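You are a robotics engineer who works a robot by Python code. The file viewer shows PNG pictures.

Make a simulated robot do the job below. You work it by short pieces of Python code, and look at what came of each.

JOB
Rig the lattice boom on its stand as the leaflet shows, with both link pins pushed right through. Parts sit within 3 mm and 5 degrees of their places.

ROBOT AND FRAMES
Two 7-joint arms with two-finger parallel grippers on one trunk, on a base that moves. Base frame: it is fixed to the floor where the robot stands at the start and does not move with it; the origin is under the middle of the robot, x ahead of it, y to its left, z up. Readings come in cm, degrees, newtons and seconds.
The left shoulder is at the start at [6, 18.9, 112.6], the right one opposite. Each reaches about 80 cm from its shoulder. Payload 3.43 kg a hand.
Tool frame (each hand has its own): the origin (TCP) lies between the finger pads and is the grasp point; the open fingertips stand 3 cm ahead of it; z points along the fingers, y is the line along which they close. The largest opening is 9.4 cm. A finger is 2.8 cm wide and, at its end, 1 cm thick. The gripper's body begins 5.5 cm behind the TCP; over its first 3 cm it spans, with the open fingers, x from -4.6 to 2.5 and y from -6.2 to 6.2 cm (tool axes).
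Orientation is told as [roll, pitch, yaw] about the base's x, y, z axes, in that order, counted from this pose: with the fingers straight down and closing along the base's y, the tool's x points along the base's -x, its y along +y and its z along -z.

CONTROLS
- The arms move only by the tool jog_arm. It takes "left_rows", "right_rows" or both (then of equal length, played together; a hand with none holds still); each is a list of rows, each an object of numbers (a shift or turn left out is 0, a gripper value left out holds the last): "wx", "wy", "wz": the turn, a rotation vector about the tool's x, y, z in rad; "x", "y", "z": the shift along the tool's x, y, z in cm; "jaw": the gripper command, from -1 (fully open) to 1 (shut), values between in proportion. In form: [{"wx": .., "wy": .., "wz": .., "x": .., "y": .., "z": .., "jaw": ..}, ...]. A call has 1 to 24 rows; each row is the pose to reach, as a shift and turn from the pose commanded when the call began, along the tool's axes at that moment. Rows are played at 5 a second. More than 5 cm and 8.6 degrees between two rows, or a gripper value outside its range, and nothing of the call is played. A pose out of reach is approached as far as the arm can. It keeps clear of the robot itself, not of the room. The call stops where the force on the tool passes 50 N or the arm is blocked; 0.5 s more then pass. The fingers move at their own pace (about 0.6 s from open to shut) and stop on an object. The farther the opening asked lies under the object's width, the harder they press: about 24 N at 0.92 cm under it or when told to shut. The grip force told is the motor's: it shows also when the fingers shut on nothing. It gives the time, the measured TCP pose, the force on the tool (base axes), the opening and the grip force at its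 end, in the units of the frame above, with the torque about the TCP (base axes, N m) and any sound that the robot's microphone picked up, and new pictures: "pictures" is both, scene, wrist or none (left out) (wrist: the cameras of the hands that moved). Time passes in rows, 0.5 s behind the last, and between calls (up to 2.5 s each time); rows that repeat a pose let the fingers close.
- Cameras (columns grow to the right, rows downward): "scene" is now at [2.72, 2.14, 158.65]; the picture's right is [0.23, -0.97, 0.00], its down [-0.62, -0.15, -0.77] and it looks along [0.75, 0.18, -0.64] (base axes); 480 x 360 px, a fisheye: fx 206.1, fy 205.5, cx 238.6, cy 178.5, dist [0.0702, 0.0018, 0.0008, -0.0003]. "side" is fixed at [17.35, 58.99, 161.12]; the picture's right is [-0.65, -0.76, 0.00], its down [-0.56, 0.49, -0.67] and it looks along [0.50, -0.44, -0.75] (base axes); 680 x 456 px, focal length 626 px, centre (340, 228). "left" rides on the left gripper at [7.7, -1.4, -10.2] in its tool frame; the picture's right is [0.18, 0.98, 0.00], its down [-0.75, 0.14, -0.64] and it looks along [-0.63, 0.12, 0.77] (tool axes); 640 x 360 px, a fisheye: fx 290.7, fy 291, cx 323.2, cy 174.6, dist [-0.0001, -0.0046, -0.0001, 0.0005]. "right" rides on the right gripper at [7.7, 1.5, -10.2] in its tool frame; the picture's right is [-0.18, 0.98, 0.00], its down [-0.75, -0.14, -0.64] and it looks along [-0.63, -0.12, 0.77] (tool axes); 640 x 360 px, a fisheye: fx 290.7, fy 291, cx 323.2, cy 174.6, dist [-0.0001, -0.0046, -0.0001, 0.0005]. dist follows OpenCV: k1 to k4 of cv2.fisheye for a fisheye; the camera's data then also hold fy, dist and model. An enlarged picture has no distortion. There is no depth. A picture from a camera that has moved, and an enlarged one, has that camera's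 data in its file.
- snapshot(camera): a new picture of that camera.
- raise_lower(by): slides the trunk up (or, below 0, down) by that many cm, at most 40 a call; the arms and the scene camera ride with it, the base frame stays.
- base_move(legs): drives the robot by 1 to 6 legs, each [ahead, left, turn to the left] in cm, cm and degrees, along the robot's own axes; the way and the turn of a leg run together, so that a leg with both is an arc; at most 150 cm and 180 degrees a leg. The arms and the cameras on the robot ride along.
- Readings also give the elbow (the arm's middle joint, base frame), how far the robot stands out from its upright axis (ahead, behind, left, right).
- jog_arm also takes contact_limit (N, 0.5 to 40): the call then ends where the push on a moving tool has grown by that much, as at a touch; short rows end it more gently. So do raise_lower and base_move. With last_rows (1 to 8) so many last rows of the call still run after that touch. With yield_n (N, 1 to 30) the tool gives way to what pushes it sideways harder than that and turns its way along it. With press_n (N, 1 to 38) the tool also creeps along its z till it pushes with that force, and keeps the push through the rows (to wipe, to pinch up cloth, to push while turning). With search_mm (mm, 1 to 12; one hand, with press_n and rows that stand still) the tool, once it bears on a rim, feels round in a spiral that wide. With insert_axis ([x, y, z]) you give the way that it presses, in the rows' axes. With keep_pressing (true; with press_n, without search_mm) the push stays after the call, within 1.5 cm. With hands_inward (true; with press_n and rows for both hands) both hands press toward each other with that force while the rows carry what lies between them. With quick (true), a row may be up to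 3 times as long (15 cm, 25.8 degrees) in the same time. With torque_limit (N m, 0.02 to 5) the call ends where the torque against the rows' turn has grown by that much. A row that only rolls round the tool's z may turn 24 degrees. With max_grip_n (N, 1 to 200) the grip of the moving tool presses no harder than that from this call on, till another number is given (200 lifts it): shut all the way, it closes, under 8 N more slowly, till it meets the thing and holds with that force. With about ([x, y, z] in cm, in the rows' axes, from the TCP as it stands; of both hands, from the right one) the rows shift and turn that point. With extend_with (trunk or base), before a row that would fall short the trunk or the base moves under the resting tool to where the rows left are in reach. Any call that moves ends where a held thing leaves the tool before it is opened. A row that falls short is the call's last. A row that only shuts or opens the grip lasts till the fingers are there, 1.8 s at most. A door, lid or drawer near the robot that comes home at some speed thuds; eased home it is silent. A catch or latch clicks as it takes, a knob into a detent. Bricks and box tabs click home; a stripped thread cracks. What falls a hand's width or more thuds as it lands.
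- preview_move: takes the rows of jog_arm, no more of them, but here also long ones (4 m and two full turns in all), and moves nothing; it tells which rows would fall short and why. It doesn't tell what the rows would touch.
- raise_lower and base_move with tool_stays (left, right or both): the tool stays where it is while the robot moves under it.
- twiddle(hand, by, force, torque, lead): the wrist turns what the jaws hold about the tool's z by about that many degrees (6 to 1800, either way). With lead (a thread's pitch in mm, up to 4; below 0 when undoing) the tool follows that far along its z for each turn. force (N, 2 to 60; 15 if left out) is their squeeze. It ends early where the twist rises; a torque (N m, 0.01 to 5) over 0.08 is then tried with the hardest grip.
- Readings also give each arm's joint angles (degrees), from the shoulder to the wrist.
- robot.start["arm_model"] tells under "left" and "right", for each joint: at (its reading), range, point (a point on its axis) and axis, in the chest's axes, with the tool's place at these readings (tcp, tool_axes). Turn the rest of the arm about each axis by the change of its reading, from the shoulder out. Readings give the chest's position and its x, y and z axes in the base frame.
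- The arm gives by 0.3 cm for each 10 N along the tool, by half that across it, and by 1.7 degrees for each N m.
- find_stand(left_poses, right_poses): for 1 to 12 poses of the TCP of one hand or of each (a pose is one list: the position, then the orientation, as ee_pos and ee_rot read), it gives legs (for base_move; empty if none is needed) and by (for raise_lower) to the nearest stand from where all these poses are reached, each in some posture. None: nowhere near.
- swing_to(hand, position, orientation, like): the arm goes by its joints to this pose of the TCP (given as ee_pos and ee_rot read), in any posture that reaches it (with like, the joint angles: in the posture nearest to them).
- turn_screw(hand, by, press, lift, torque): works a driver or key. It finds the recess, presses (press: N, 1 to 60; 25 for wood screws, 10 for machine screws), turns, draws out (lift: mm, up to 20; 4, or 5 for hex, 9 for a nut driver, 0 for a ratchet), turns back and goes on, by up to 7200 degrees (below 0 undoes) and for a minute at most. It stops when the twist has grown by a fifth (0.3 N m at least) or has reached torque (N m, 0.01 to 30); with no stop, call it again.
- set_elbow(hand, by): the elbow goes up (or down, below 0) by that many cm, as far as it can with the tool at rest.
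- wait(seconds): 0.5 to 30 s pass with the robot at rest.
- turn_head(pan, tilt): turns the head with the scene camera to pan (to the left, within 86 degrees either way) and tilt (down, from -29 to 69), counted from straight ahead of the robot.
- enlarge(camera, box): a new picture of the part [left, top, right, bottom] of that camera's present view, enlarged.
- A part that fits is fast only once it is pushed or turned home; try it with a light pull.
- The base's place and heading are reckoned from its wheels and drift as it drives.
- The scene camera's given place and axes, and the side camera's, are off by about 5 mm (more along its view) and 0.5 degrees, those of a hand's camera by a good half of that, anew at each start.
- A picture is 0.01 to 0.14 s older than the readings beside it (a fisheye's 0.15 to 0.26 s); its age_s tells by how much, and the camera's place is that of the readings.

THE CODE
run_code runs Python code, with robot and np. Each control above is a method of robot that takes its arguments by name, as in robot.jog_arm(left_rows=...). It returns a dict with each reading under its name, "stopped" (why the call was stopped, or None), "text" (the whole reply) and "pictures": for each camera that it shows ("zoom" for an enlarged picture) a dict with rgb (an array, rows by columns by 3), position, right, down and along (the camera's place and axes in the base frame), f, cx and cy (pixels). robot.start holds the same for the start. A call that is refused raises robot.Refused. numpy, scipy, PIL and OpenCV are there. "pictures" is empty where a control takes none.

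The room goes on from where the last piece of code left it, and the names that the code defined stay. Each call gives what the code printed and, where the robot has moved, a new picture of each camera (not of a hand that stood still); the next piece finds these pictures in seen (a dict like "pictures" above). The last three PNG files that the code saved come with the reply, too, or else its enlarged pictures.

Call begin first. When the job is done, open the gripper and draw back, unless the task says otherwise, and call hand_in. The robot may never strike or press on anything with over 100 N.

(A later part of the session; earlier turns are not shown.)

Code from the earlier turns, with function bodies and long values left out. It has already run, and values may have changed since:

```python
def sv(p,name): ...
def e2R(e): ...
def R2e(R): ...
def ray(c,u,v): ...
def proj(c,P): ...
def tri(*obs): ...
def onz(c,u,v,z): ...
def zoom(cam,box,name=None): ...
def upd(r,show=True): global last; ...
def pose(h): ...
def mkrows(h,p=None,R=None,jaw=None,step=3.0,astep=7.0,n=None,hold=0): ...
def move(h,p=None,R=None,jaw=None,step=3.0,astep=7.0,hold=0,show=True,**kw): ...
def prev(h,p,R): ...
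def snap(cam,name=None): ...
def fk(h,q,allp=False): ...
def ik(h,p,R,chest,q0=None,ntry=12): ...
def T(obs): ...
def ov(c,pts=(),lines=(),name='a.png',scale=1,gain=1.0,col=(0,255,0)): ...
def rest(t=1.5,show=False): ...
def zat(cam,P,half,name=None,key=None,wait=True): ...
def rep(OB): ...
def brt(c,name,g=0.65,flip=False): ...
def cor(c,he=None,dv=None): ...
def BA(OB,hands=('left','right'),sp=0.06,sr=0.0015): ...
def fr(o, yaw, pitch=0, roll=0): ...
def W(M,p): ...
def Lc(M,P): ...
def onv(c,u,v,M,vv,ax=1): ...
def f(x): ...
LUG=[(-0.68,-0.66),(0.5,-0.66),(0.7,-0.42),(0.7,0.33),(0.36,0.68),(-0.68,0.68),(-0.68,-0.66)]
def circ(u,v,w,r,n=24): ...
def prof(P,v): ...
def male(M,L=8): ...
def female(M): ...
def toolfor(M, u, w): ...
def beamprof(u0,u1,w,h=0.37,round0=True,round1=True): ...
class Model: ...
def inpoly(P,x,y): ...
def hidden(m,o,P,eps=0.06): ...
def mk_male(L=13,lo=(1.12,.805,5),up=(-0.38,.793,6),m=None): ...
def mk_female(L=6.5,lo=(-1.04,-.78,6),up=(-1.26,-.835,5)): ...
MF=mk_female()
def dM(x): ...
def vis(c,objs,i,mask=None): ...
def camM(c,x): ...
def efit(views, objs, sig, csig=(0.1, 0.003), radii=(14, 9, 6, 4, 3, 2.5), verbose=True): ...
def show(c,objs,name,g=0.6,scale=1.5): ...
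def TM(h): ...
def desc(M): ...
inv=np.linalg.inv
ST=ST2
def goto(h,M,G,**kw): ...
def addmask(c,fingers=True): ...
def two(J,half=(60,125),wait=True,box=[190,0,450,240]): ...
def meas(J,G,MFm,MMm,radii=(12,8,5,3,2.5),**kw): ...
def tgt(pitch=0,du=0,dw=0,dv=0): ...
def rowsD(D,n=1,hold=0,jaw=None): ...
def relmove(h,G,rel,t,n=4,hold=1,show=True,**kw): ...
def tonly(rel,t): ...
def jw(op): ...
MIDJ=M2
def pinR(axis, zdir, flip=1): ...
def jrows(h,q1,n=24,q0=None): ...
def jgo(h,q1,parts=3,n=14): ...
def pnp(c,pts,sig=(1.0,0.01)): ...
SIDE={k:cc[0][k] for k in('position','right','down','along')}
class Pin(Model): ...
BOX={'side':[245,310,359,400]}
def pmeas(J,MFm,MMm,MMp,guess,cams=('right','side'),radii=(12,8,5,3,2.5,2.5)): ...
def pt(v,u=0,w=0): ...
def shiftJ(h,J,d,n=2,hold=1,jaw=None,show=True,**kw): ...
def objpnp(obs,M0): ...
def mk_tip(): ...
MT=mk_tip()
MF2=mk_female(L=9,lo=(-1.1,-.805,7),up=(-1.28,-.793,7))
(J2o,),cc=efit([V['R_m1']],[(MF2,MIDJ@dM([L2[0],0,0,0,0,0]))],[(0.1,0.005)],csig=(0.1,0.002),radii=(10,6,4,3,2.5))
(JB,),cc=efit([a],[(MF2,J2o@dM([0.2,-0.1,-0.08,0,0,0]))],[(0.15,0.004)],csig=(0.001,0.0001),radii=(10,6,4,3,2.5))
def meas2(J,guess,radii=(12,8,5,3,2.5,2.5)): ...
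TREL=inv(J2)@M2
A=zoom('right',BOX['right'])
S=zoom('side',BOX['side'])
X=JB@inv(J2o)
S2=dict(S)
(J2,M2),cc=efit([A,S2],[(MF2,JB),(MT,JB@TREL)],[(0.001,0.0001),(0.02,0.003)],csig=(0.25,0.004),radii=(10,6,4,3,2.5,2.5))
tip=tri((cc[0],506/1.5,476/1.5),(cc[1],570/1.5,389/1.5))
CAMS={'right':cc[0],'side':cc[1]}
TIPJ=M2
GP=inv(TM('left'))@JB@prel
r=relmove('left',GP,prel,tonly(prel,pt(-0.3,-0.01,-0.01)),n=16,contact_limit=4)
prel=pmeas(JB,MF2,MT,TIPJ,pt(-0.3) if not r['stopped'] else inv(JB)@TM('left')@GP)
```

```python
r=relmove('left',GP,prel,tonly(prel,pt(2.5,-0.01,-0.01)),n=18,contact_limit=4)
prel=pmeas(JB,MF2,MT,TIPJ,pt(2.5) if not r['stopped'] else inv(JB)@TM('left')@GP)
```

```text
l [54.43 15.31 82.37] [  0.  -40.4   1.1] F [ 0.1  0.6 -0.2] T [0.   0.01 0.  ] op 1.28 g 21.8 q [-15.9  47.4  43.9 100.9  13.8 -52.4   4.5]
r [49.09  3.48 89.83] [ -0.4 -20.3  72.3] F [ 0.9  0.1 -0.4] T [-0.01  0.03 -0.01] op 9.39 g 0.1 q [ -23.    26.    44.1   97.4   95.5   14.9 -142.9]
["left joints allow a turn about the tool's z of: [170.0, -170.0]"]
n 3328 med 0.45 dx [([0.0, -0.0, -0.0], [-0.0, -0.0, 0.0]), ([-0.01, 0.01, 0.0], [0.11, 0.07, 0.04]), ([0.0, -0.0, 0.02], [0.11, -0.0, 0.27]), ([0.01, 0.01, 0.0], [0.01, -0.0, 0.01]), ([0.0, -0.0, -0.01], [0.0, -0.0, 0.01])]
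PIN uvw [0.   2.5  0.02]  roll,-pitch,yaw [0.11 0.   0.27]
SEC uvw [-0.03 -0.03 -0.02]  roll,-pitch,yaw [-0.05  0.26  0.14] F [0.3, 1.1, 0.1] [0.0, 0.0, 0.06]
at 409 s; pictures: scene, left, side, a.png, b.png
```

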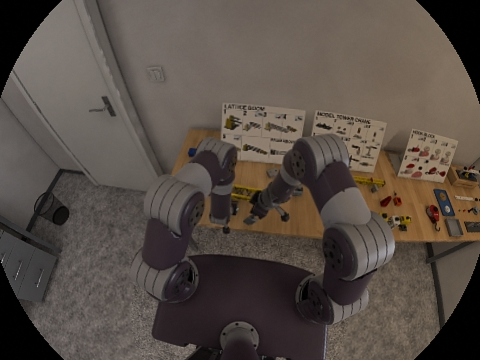

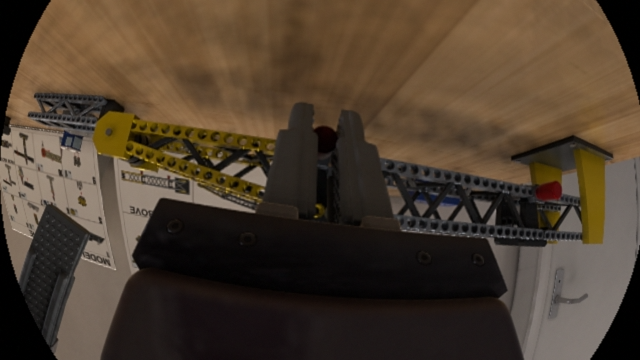

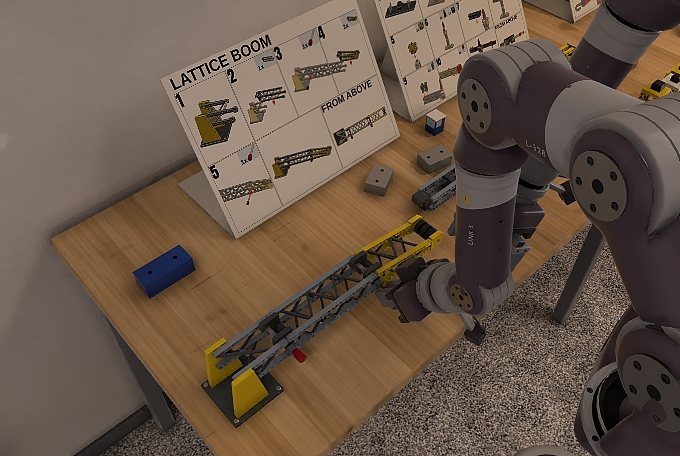

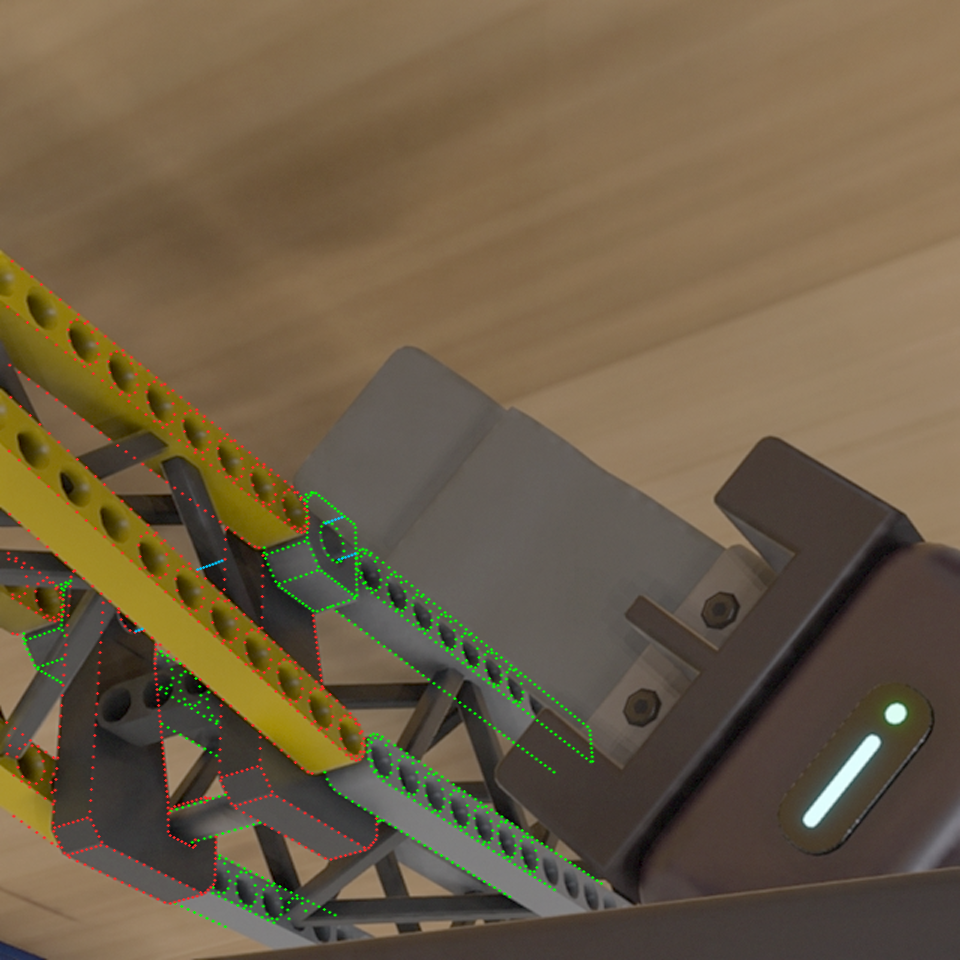

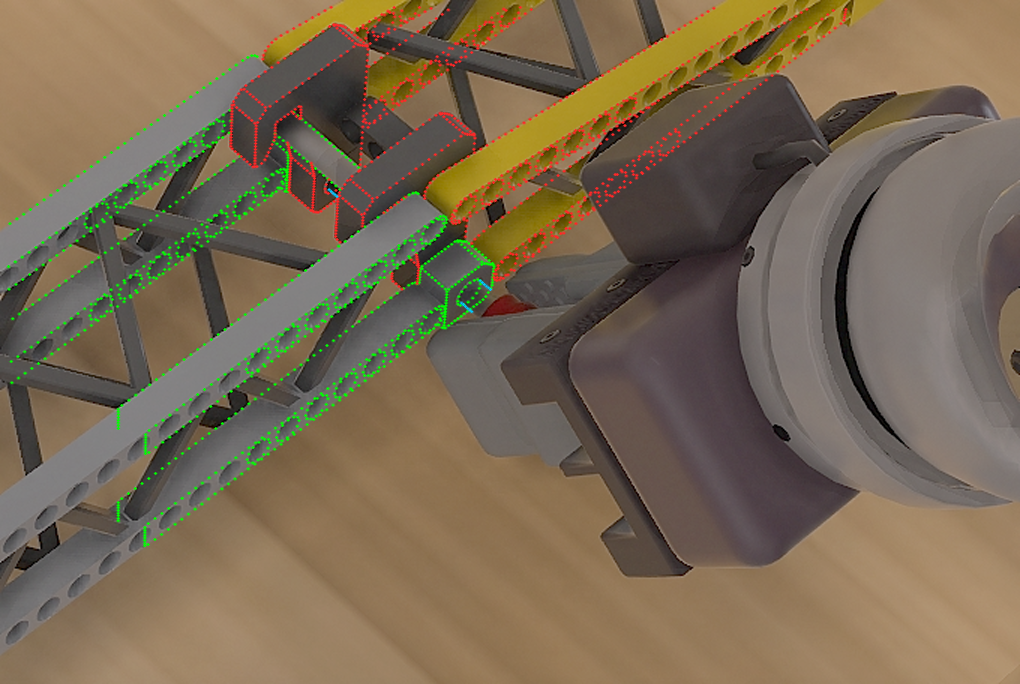

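```python
upd(robot.jog_arm(left_rows=[{'jaw':jw(o)} for o in(0.8,1.2,1.6,2.0,2.4,2.6,2.6)]),False)
shiftJ('left',JB,[0,-4.5,0],n=6,show=False)
upd(robot.jog_arm(left_rows=[{'jaw':1}]*4),False);rest()
cn=Lc(JB,W(TM('left'),[-1.35,0,2.95]))[0];print('corner',cn)
shiftJ('left',JB,[0,0.8,0.1],n=2,show=False);rest();cn=Lc(JB,W(TM('left'),[-1.35,0,2.95]))[0];print('corner',cn)
shiftJ('left',JB,[0,-5.2-cn[1],0],n=16,contact_limit=3)
rest();print('corner',Lc(JB,W(TM('left'),[-1.35,0,2.95]))[0])
def headview():
    out=[]
    for k,nm in(('right','a.png'),('side','b.png')):
        z=zoom(k,BOX[k])
        for n in('position','right','down','along'): z[n]=CAMS[k][n]
        z['rgb']=(255*(z['rgb']/255.)**0.65).astype(np.uint8)
        ov(z,lines=[W(JB,circ(0,-4.79,0,.58)),W(JB,circ(0,-2.78,0,.52)),W(JB,prof(LUG,-2.78))],name=nm,scale=1.5)
headview()
```

```text
corner [ 0.04 -7.7  -0.19]
corner [ 0.15 -6.85 -0.07]
l [52.41 15.24 82.46] [  0.  -40.    1.1] F [-0.3 -0.4  0.2] T [-0.01  0.01 -0.02] op 0.02 g 18.9 q [-17.1  46.   46.3 103.2  14.1 -55.1   5.8]
r [49.09  3.46 89.83] [ -0.4 -20.3  72.3] F [ 0.1  1.2 -0.2] T [ 0.   -0.05  0.  ] op 9.39 g 0.1 q [ -23.    26.    44.1   97.4   95.5   14.9 -142.9]
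["left joints allow a turn about the tool's z of: [180.0, -170.0]"]
corner [ 0.09 -5.11 -0.02]
at 424 s; pictures: scene, left, side, a.png, b.png
```

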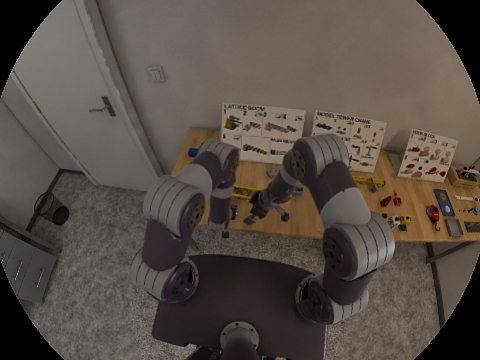

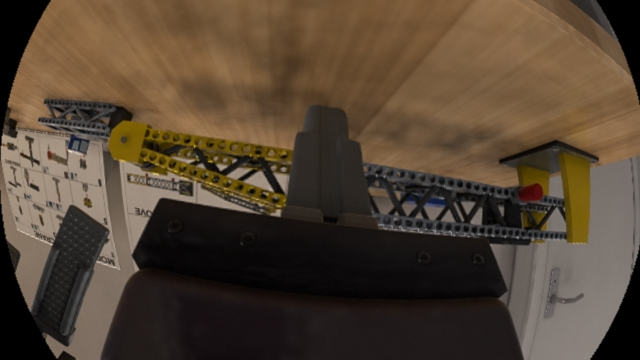

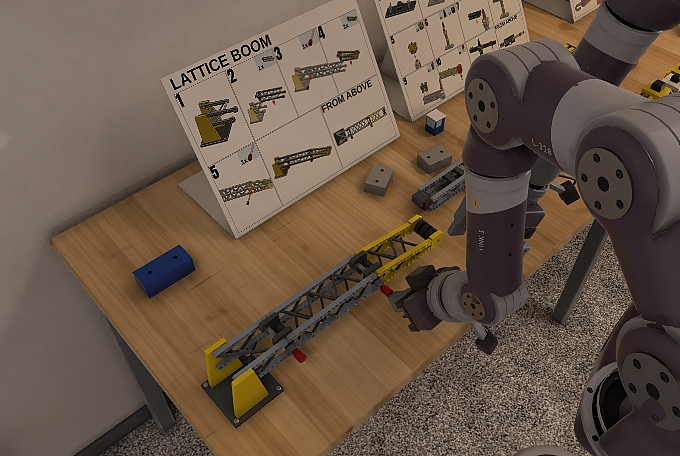

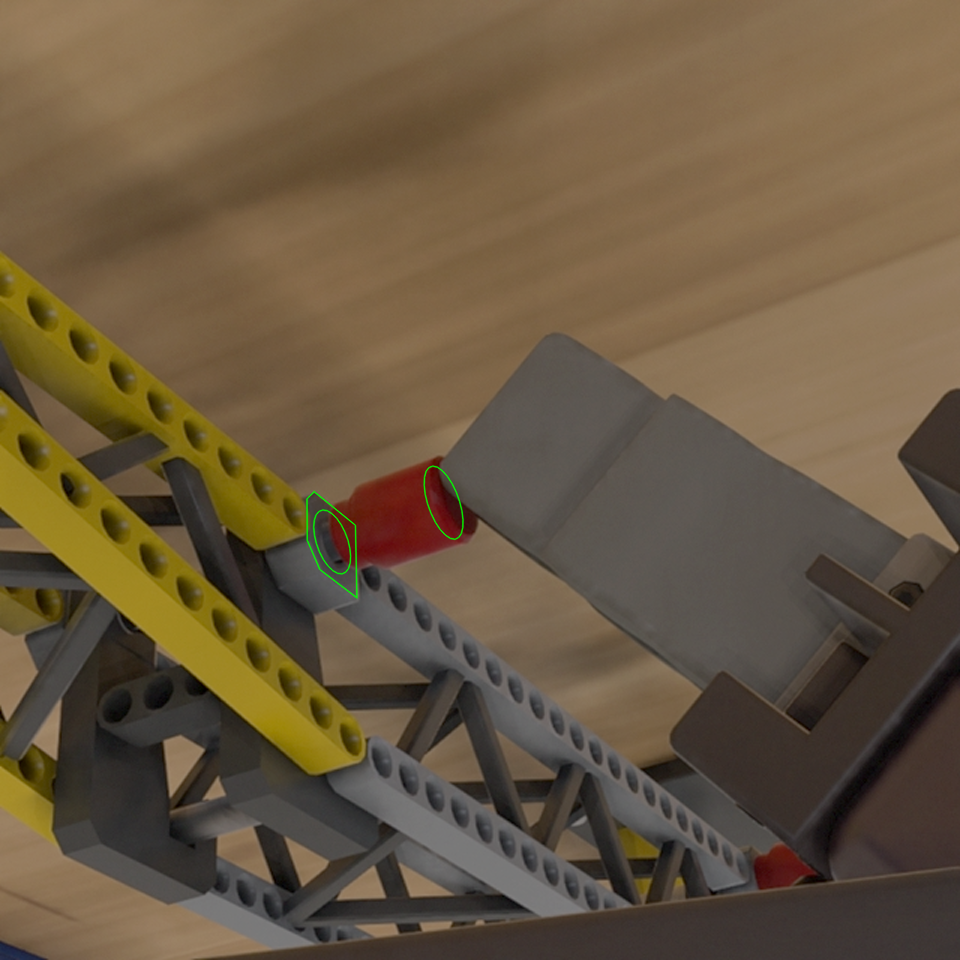

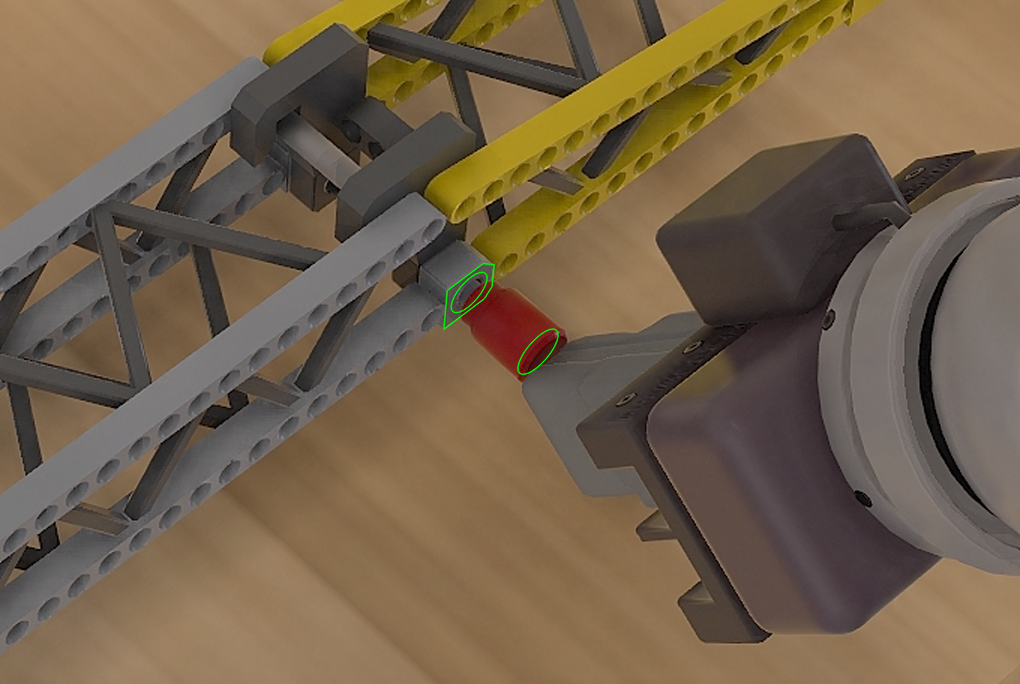

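```python
shiftJ('left',JB,[0,0.33,0],n=8,contact_limit=3)
rest(1,True);headview()
```

```text
l [52.66 15.11 82.5 ] [  0.  -40.    1.1] F [-0.3  0.1  0.1] T [-0.03 -0.01  0.03] op 0.02 g 18.1 q [-17.2  46.3  45.9 102.7  14.3 -54.4   5.6]
r [49.08  3.46 89.84] [ -0.4 -20.3  72.3] F [-0.3 -0.1  0. ] T [0.01 0.   0.  ] op 9.39 g 0.1 q [ -23.    26.    44.1   97.4   95.5   14.9 -142.9]
["left joints allow a turn about the tool's z of: [170.0, -170.0]"]
l [52.68 15.1  82.51] [  0.  -40.    1.1] F [-1.1  0.1 -0.1] T [-0.03  0.04  0.01] op 0.02 g 18.9 q [-17.2  46.3  45.9 102.7  14.3 -54.4   5.6]
r [49.08  3.46 89.83] [ -0.4 -20.3  72.3] F [-0.6 -1.3 -0.1] T [-0.02  0.01 -0.01] op 9.39 g 0.1 q [ -23.    26.    44.1   97.4   95.5   14.9 -142.9]
at 427 s; pictures: scene, left, side, a.png, b.png
```

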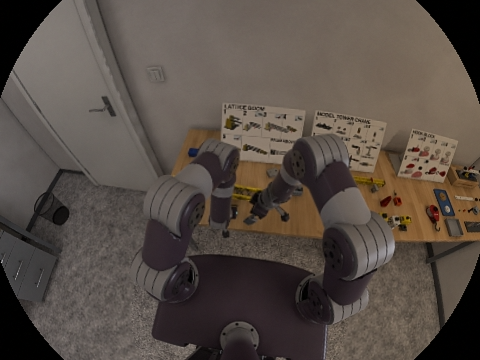

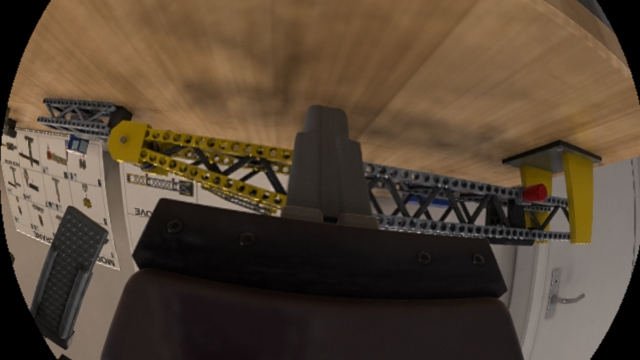

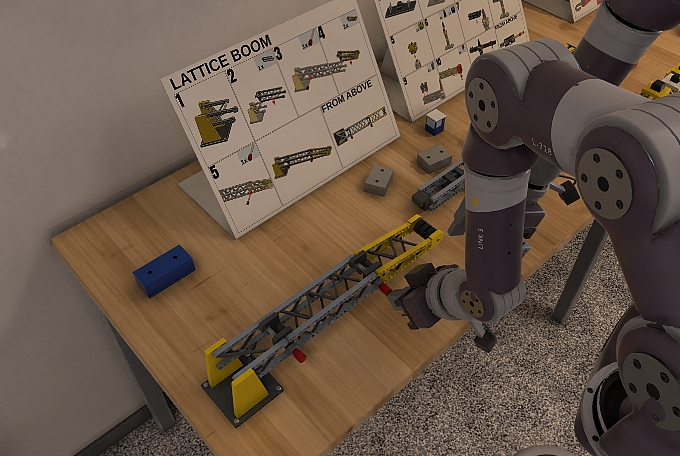

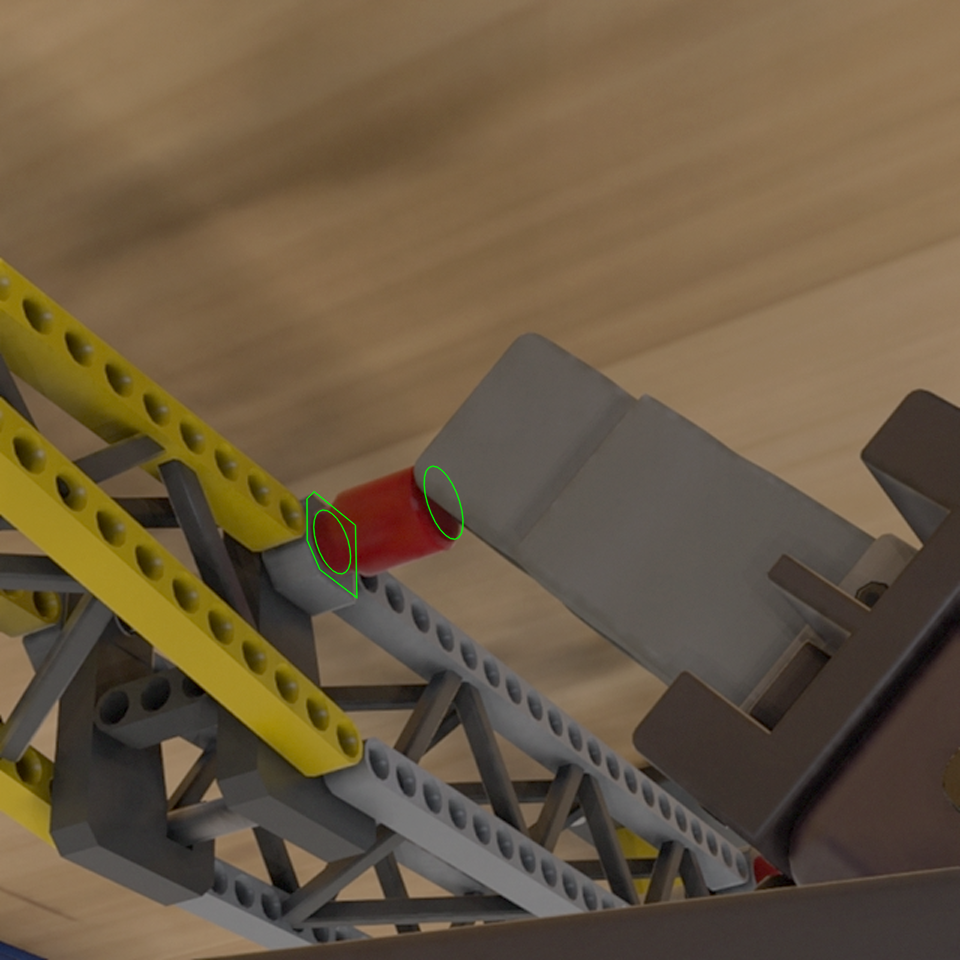

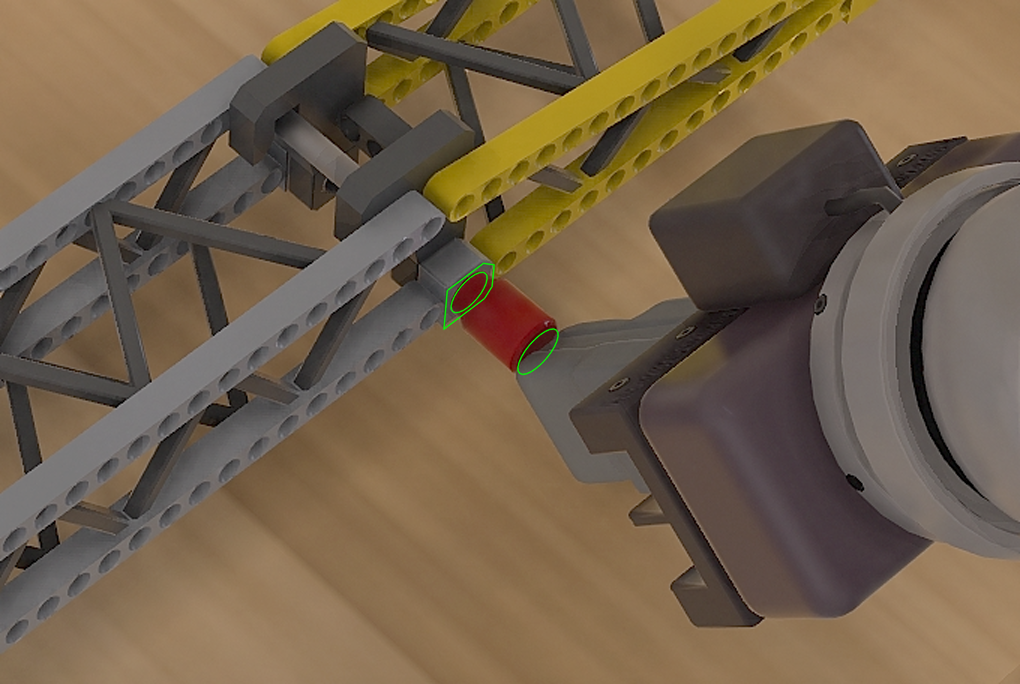

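```python
shiftJ('left',JB,[0,-5,0],n=8,show=False);rest();headview()
sd=zoom('side',[190,200,460,430],'c.png')
```

```text
at 430 s; pictures: scene, left, side, a.png, b.png, c.png
```

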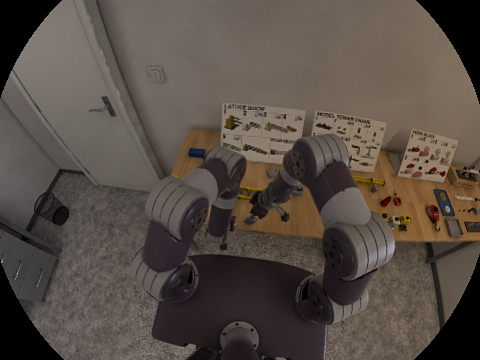

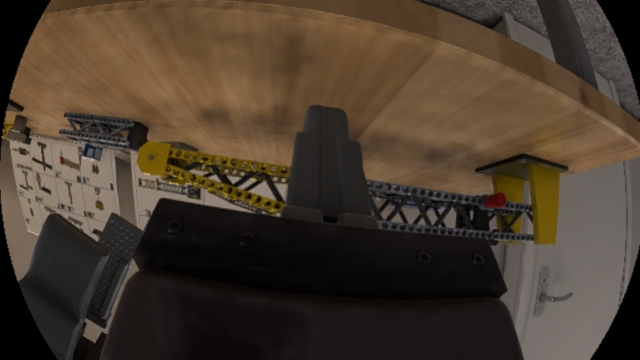

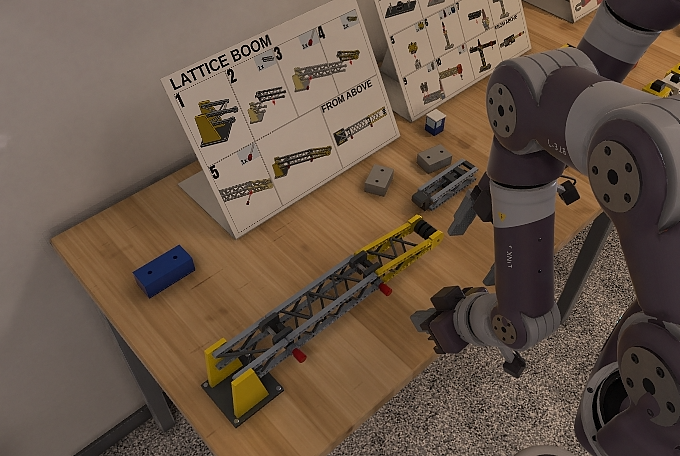

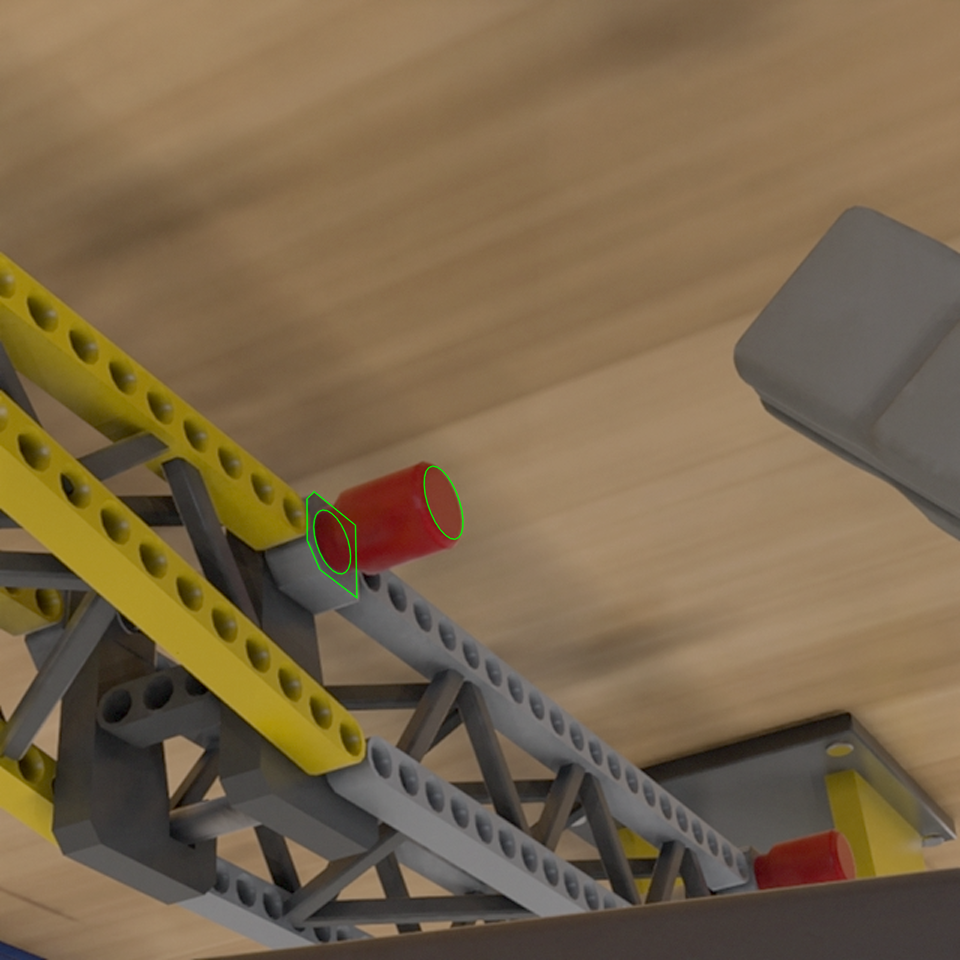

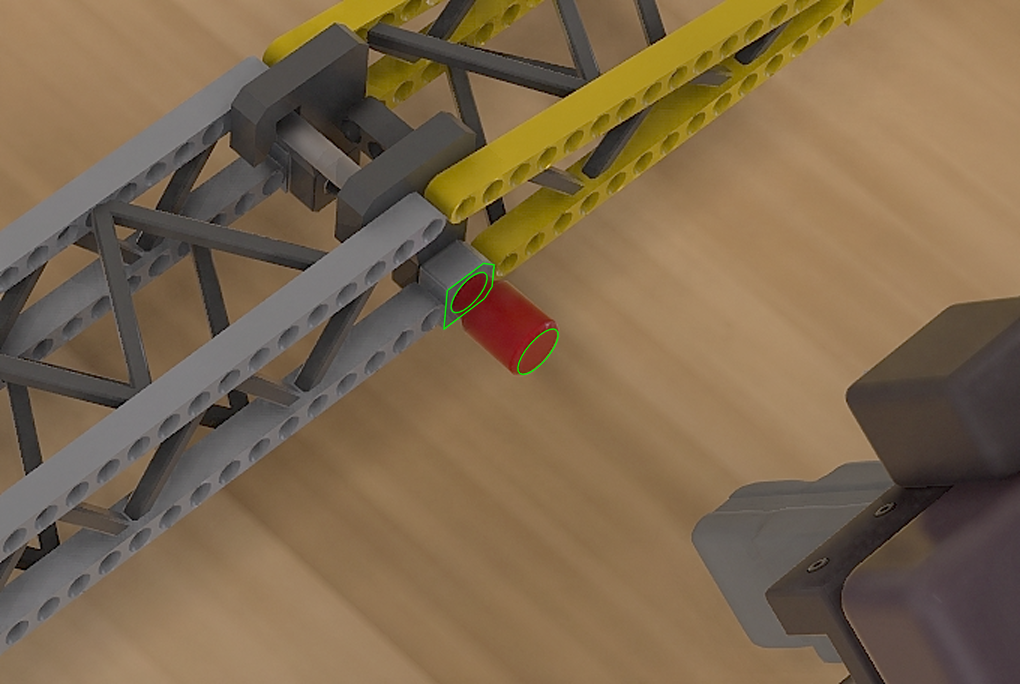

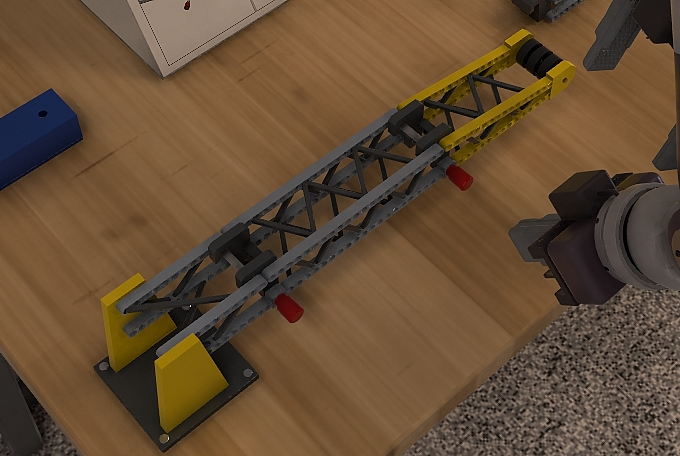

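```python
move('right',[47,-3,97],[0,-8,60],show=False);move('right',[42,-14,100],[0,0,15],show=False)
move('left',[46,17,92],[0,-35,0],jaw=-1,show=False);move('left',[54,24,98],[0,0,0],show=False)
move('left',[64,25,97],[0,0,-95],show=False)
brt(zat('left',W(JB,[0,0,1]),55,None,'F2'),'a.png')
move('left',[63,41,97],[0,0,-95])
brt(zat('left',W(JB,[-17.3,0,1]),55,None,'F1'),'b.png')
```

```text
l [62.86 41.09 96.98] [  0.1  -0.3 -95.1] F [ 0.1 -0.2 -0.1] T [-0.02 -0.02  0.  ] op 9.38 g 0.1 q [  22.6   51.4    3.4   77.5    0.2   47.6 -118. ]
r [ 41.93 -13.91  99.95] [-0.3  0.  14.8] F [ 0.3 -0.7  0.2] T [ 0.   -0.01  0.01] op 9.39 g 0.0 q [ -4.4  24.   -7.  147.6  -0.5  15.4  -9.8]
["left joints allow a turn about the tool's z of: [50.0, -290.0]"]
at 445 s; pictures: scene, right, left, side, a.png, b.png
```

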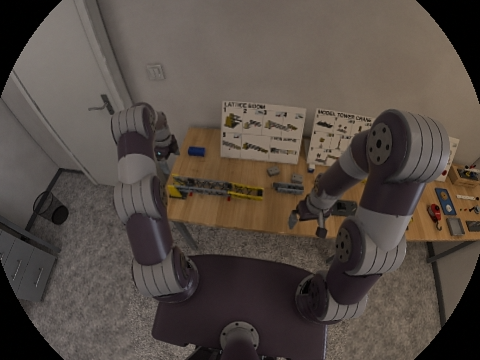

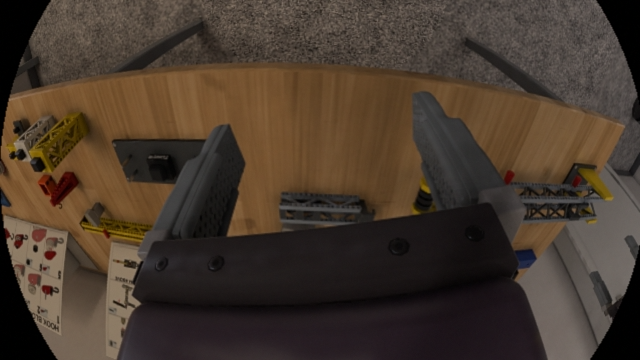

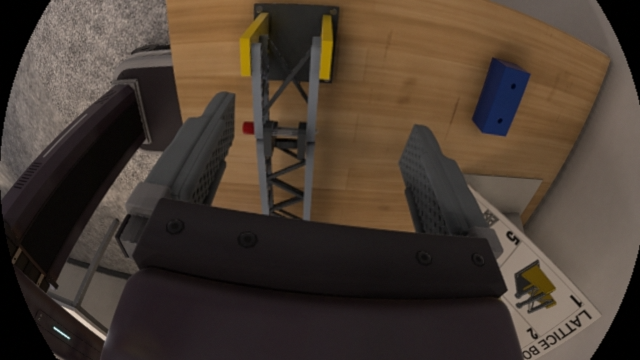

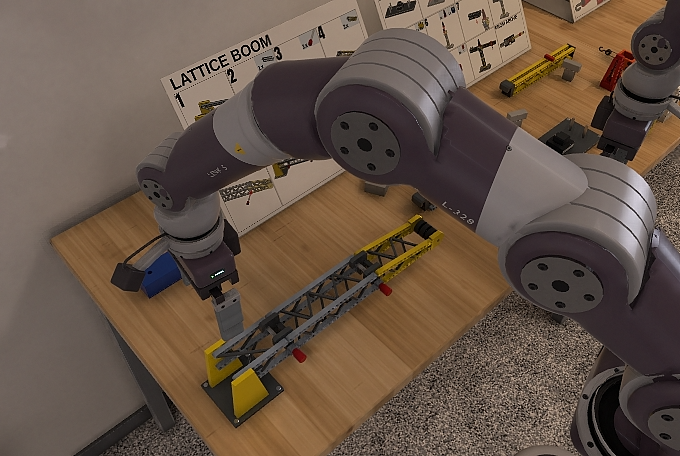

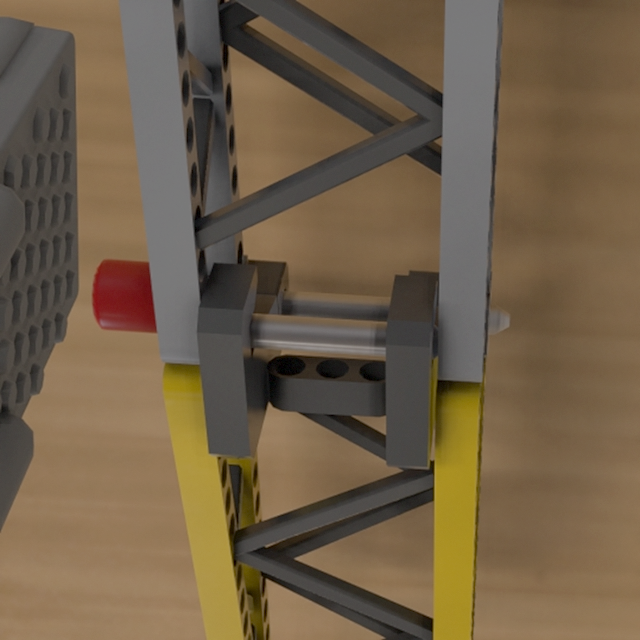

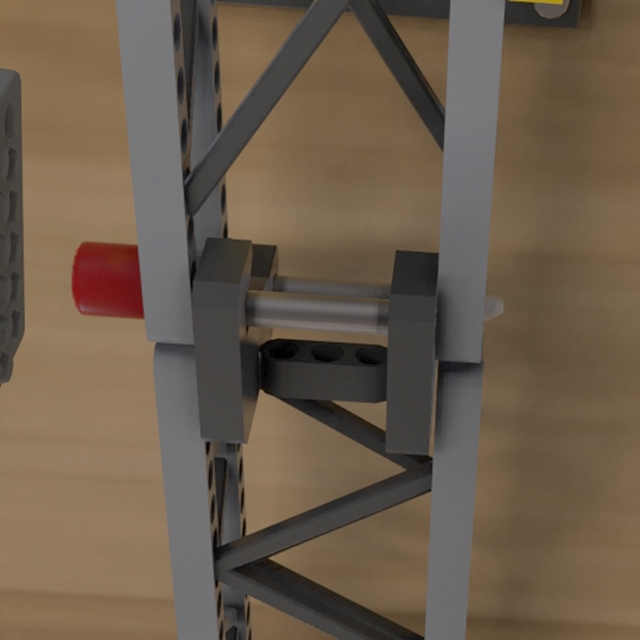

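```python
move('left',[52,34,106],[0,0,-30],show=False);move('left',[42,18,107],[0,0,0],show=False)
move('right',[40,-18,107],[0,0,0],show=False);rest(3,True)
vs=[]
for b in([215,300,329,390],[310,225,424,315]):
    z=zoom('side',b);z.update(SIDE);vs.append(z)
MMs=mk_male(L=9)
(a0,a1,a2,a3),cc=efit(vs,[(MF,ST),(MMs,MIDJ),(MF2,J2o),(MT,J2o@TREL)],[(0.05,0.002),(0.1,0.006),(0.15,0.006),(0.15,0.006)],csig=(0.01,0.0001),radii=(8,5,3,2.5,2.5))
print('mid on stand',desc(inv(a0)@a1));print('joint 2 from stand',desc(inv(a0)@a2));print('tip on mid',desc(inv(a2)@a3))
show(cc[1],[(MF,a0),(MMs,a1),(MF2,a2),(MT,a3)],'a.png')
```

```text
l [ 41.87  18.26 107.11] [-0.2  0.   0.1] F [0.6 0.3 0. ] T [ 0.02 -0.03  0.04] op 9.38 g 0.1 q [ -8.   -0.6  13.3 131.9   0.2  35.2   7.8]
r [ 39.99 -17.98 107.04] [0.2 0.1 0. ] F [-0.1 -0.6  0.3] T [ 0.   -0.02 -0.02] op 9.39 g 0.1 q [  5.3   8.6  -8.5 147.7   0.3  32.3  -5.4]
n 4245 med 0.4 dx [([-0.0, -0.0, -0.01], [0.03, 0.03, -0.03]), ([0.0, 0.02, -0.02], [0.0, 0.1, -0.03]), ([0.15, -0.07, 0.0], [-0.04, 0.05, -0.01]), ([0.16, -0.02, -0.05], [0.03, 0.21, 0.03]), ([0.0, 0.0, -0.0], [-0.0, 0.0, -0.0]), ([-0.0, -0.0, -0.0], [0.0, -0.0, 0.0])]
mid on stand uvw [-0.02  0.04 -0.01]  roll,-pitch,yaw [-0.02  0.13 -0.17]
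joint 2 from stand uvw [17.46 -0.02 -0.04]  roll,-pitch,yaw [ 0.09  0.22 -0.14]
tip on mid uvw [-0.   -0.01 -0.07]  roll,-pitch,yaw [-0.13  0.29  0.05]
at 453 s; pictures: scene, right, left, side, a.png
```

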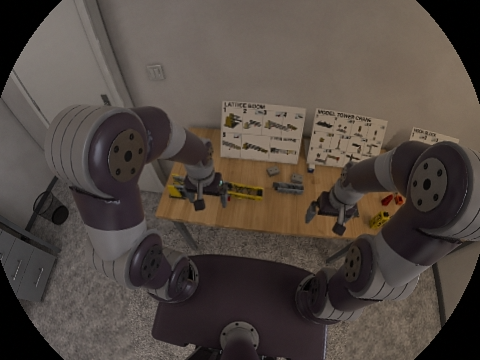

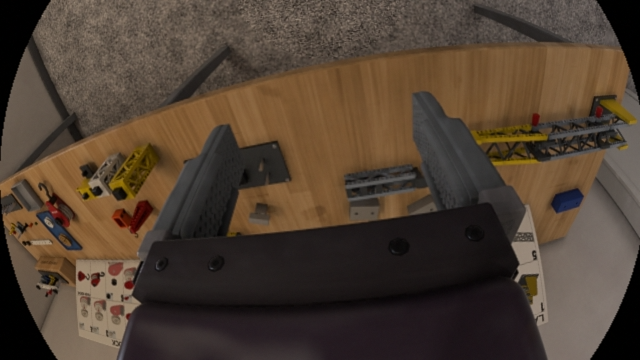

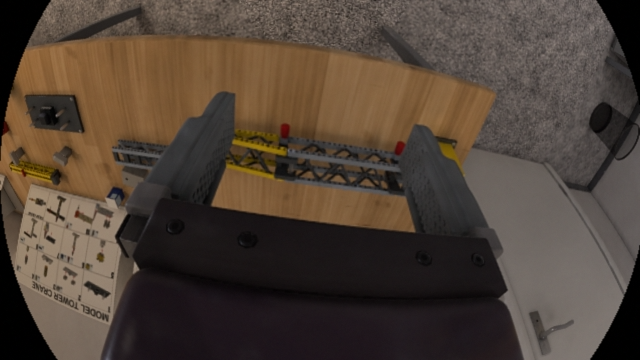

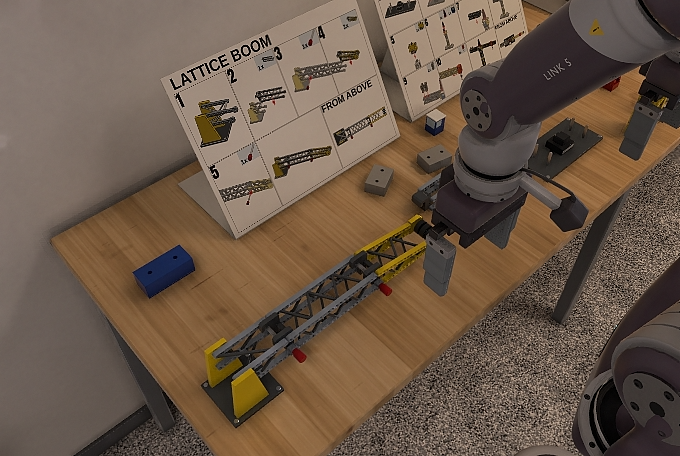

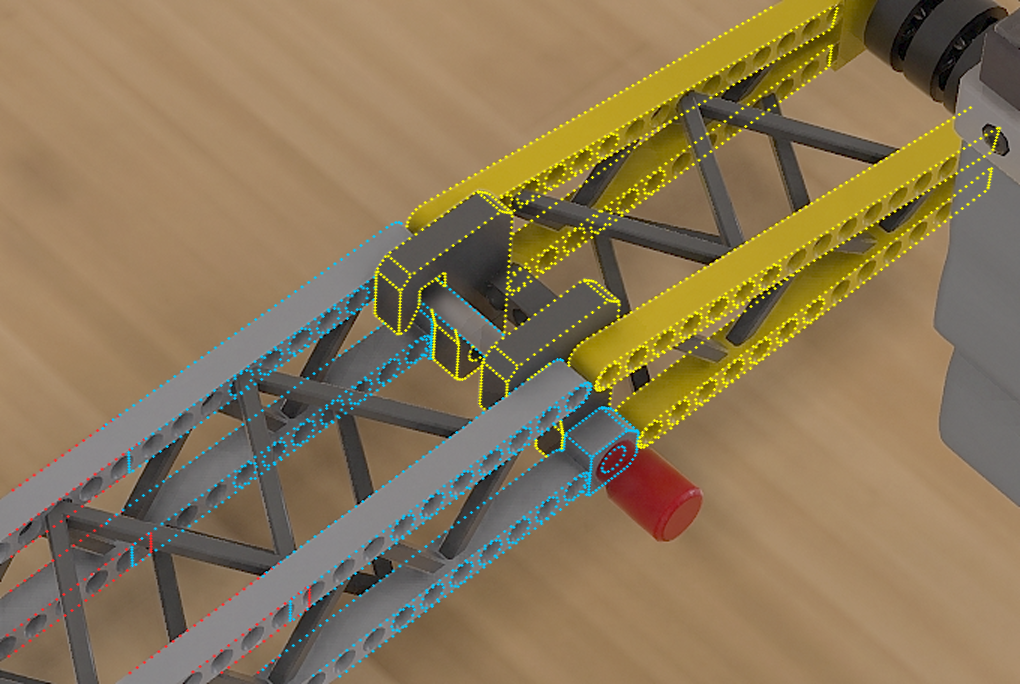

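Request:
hand_in()

```text
Handed in.
```

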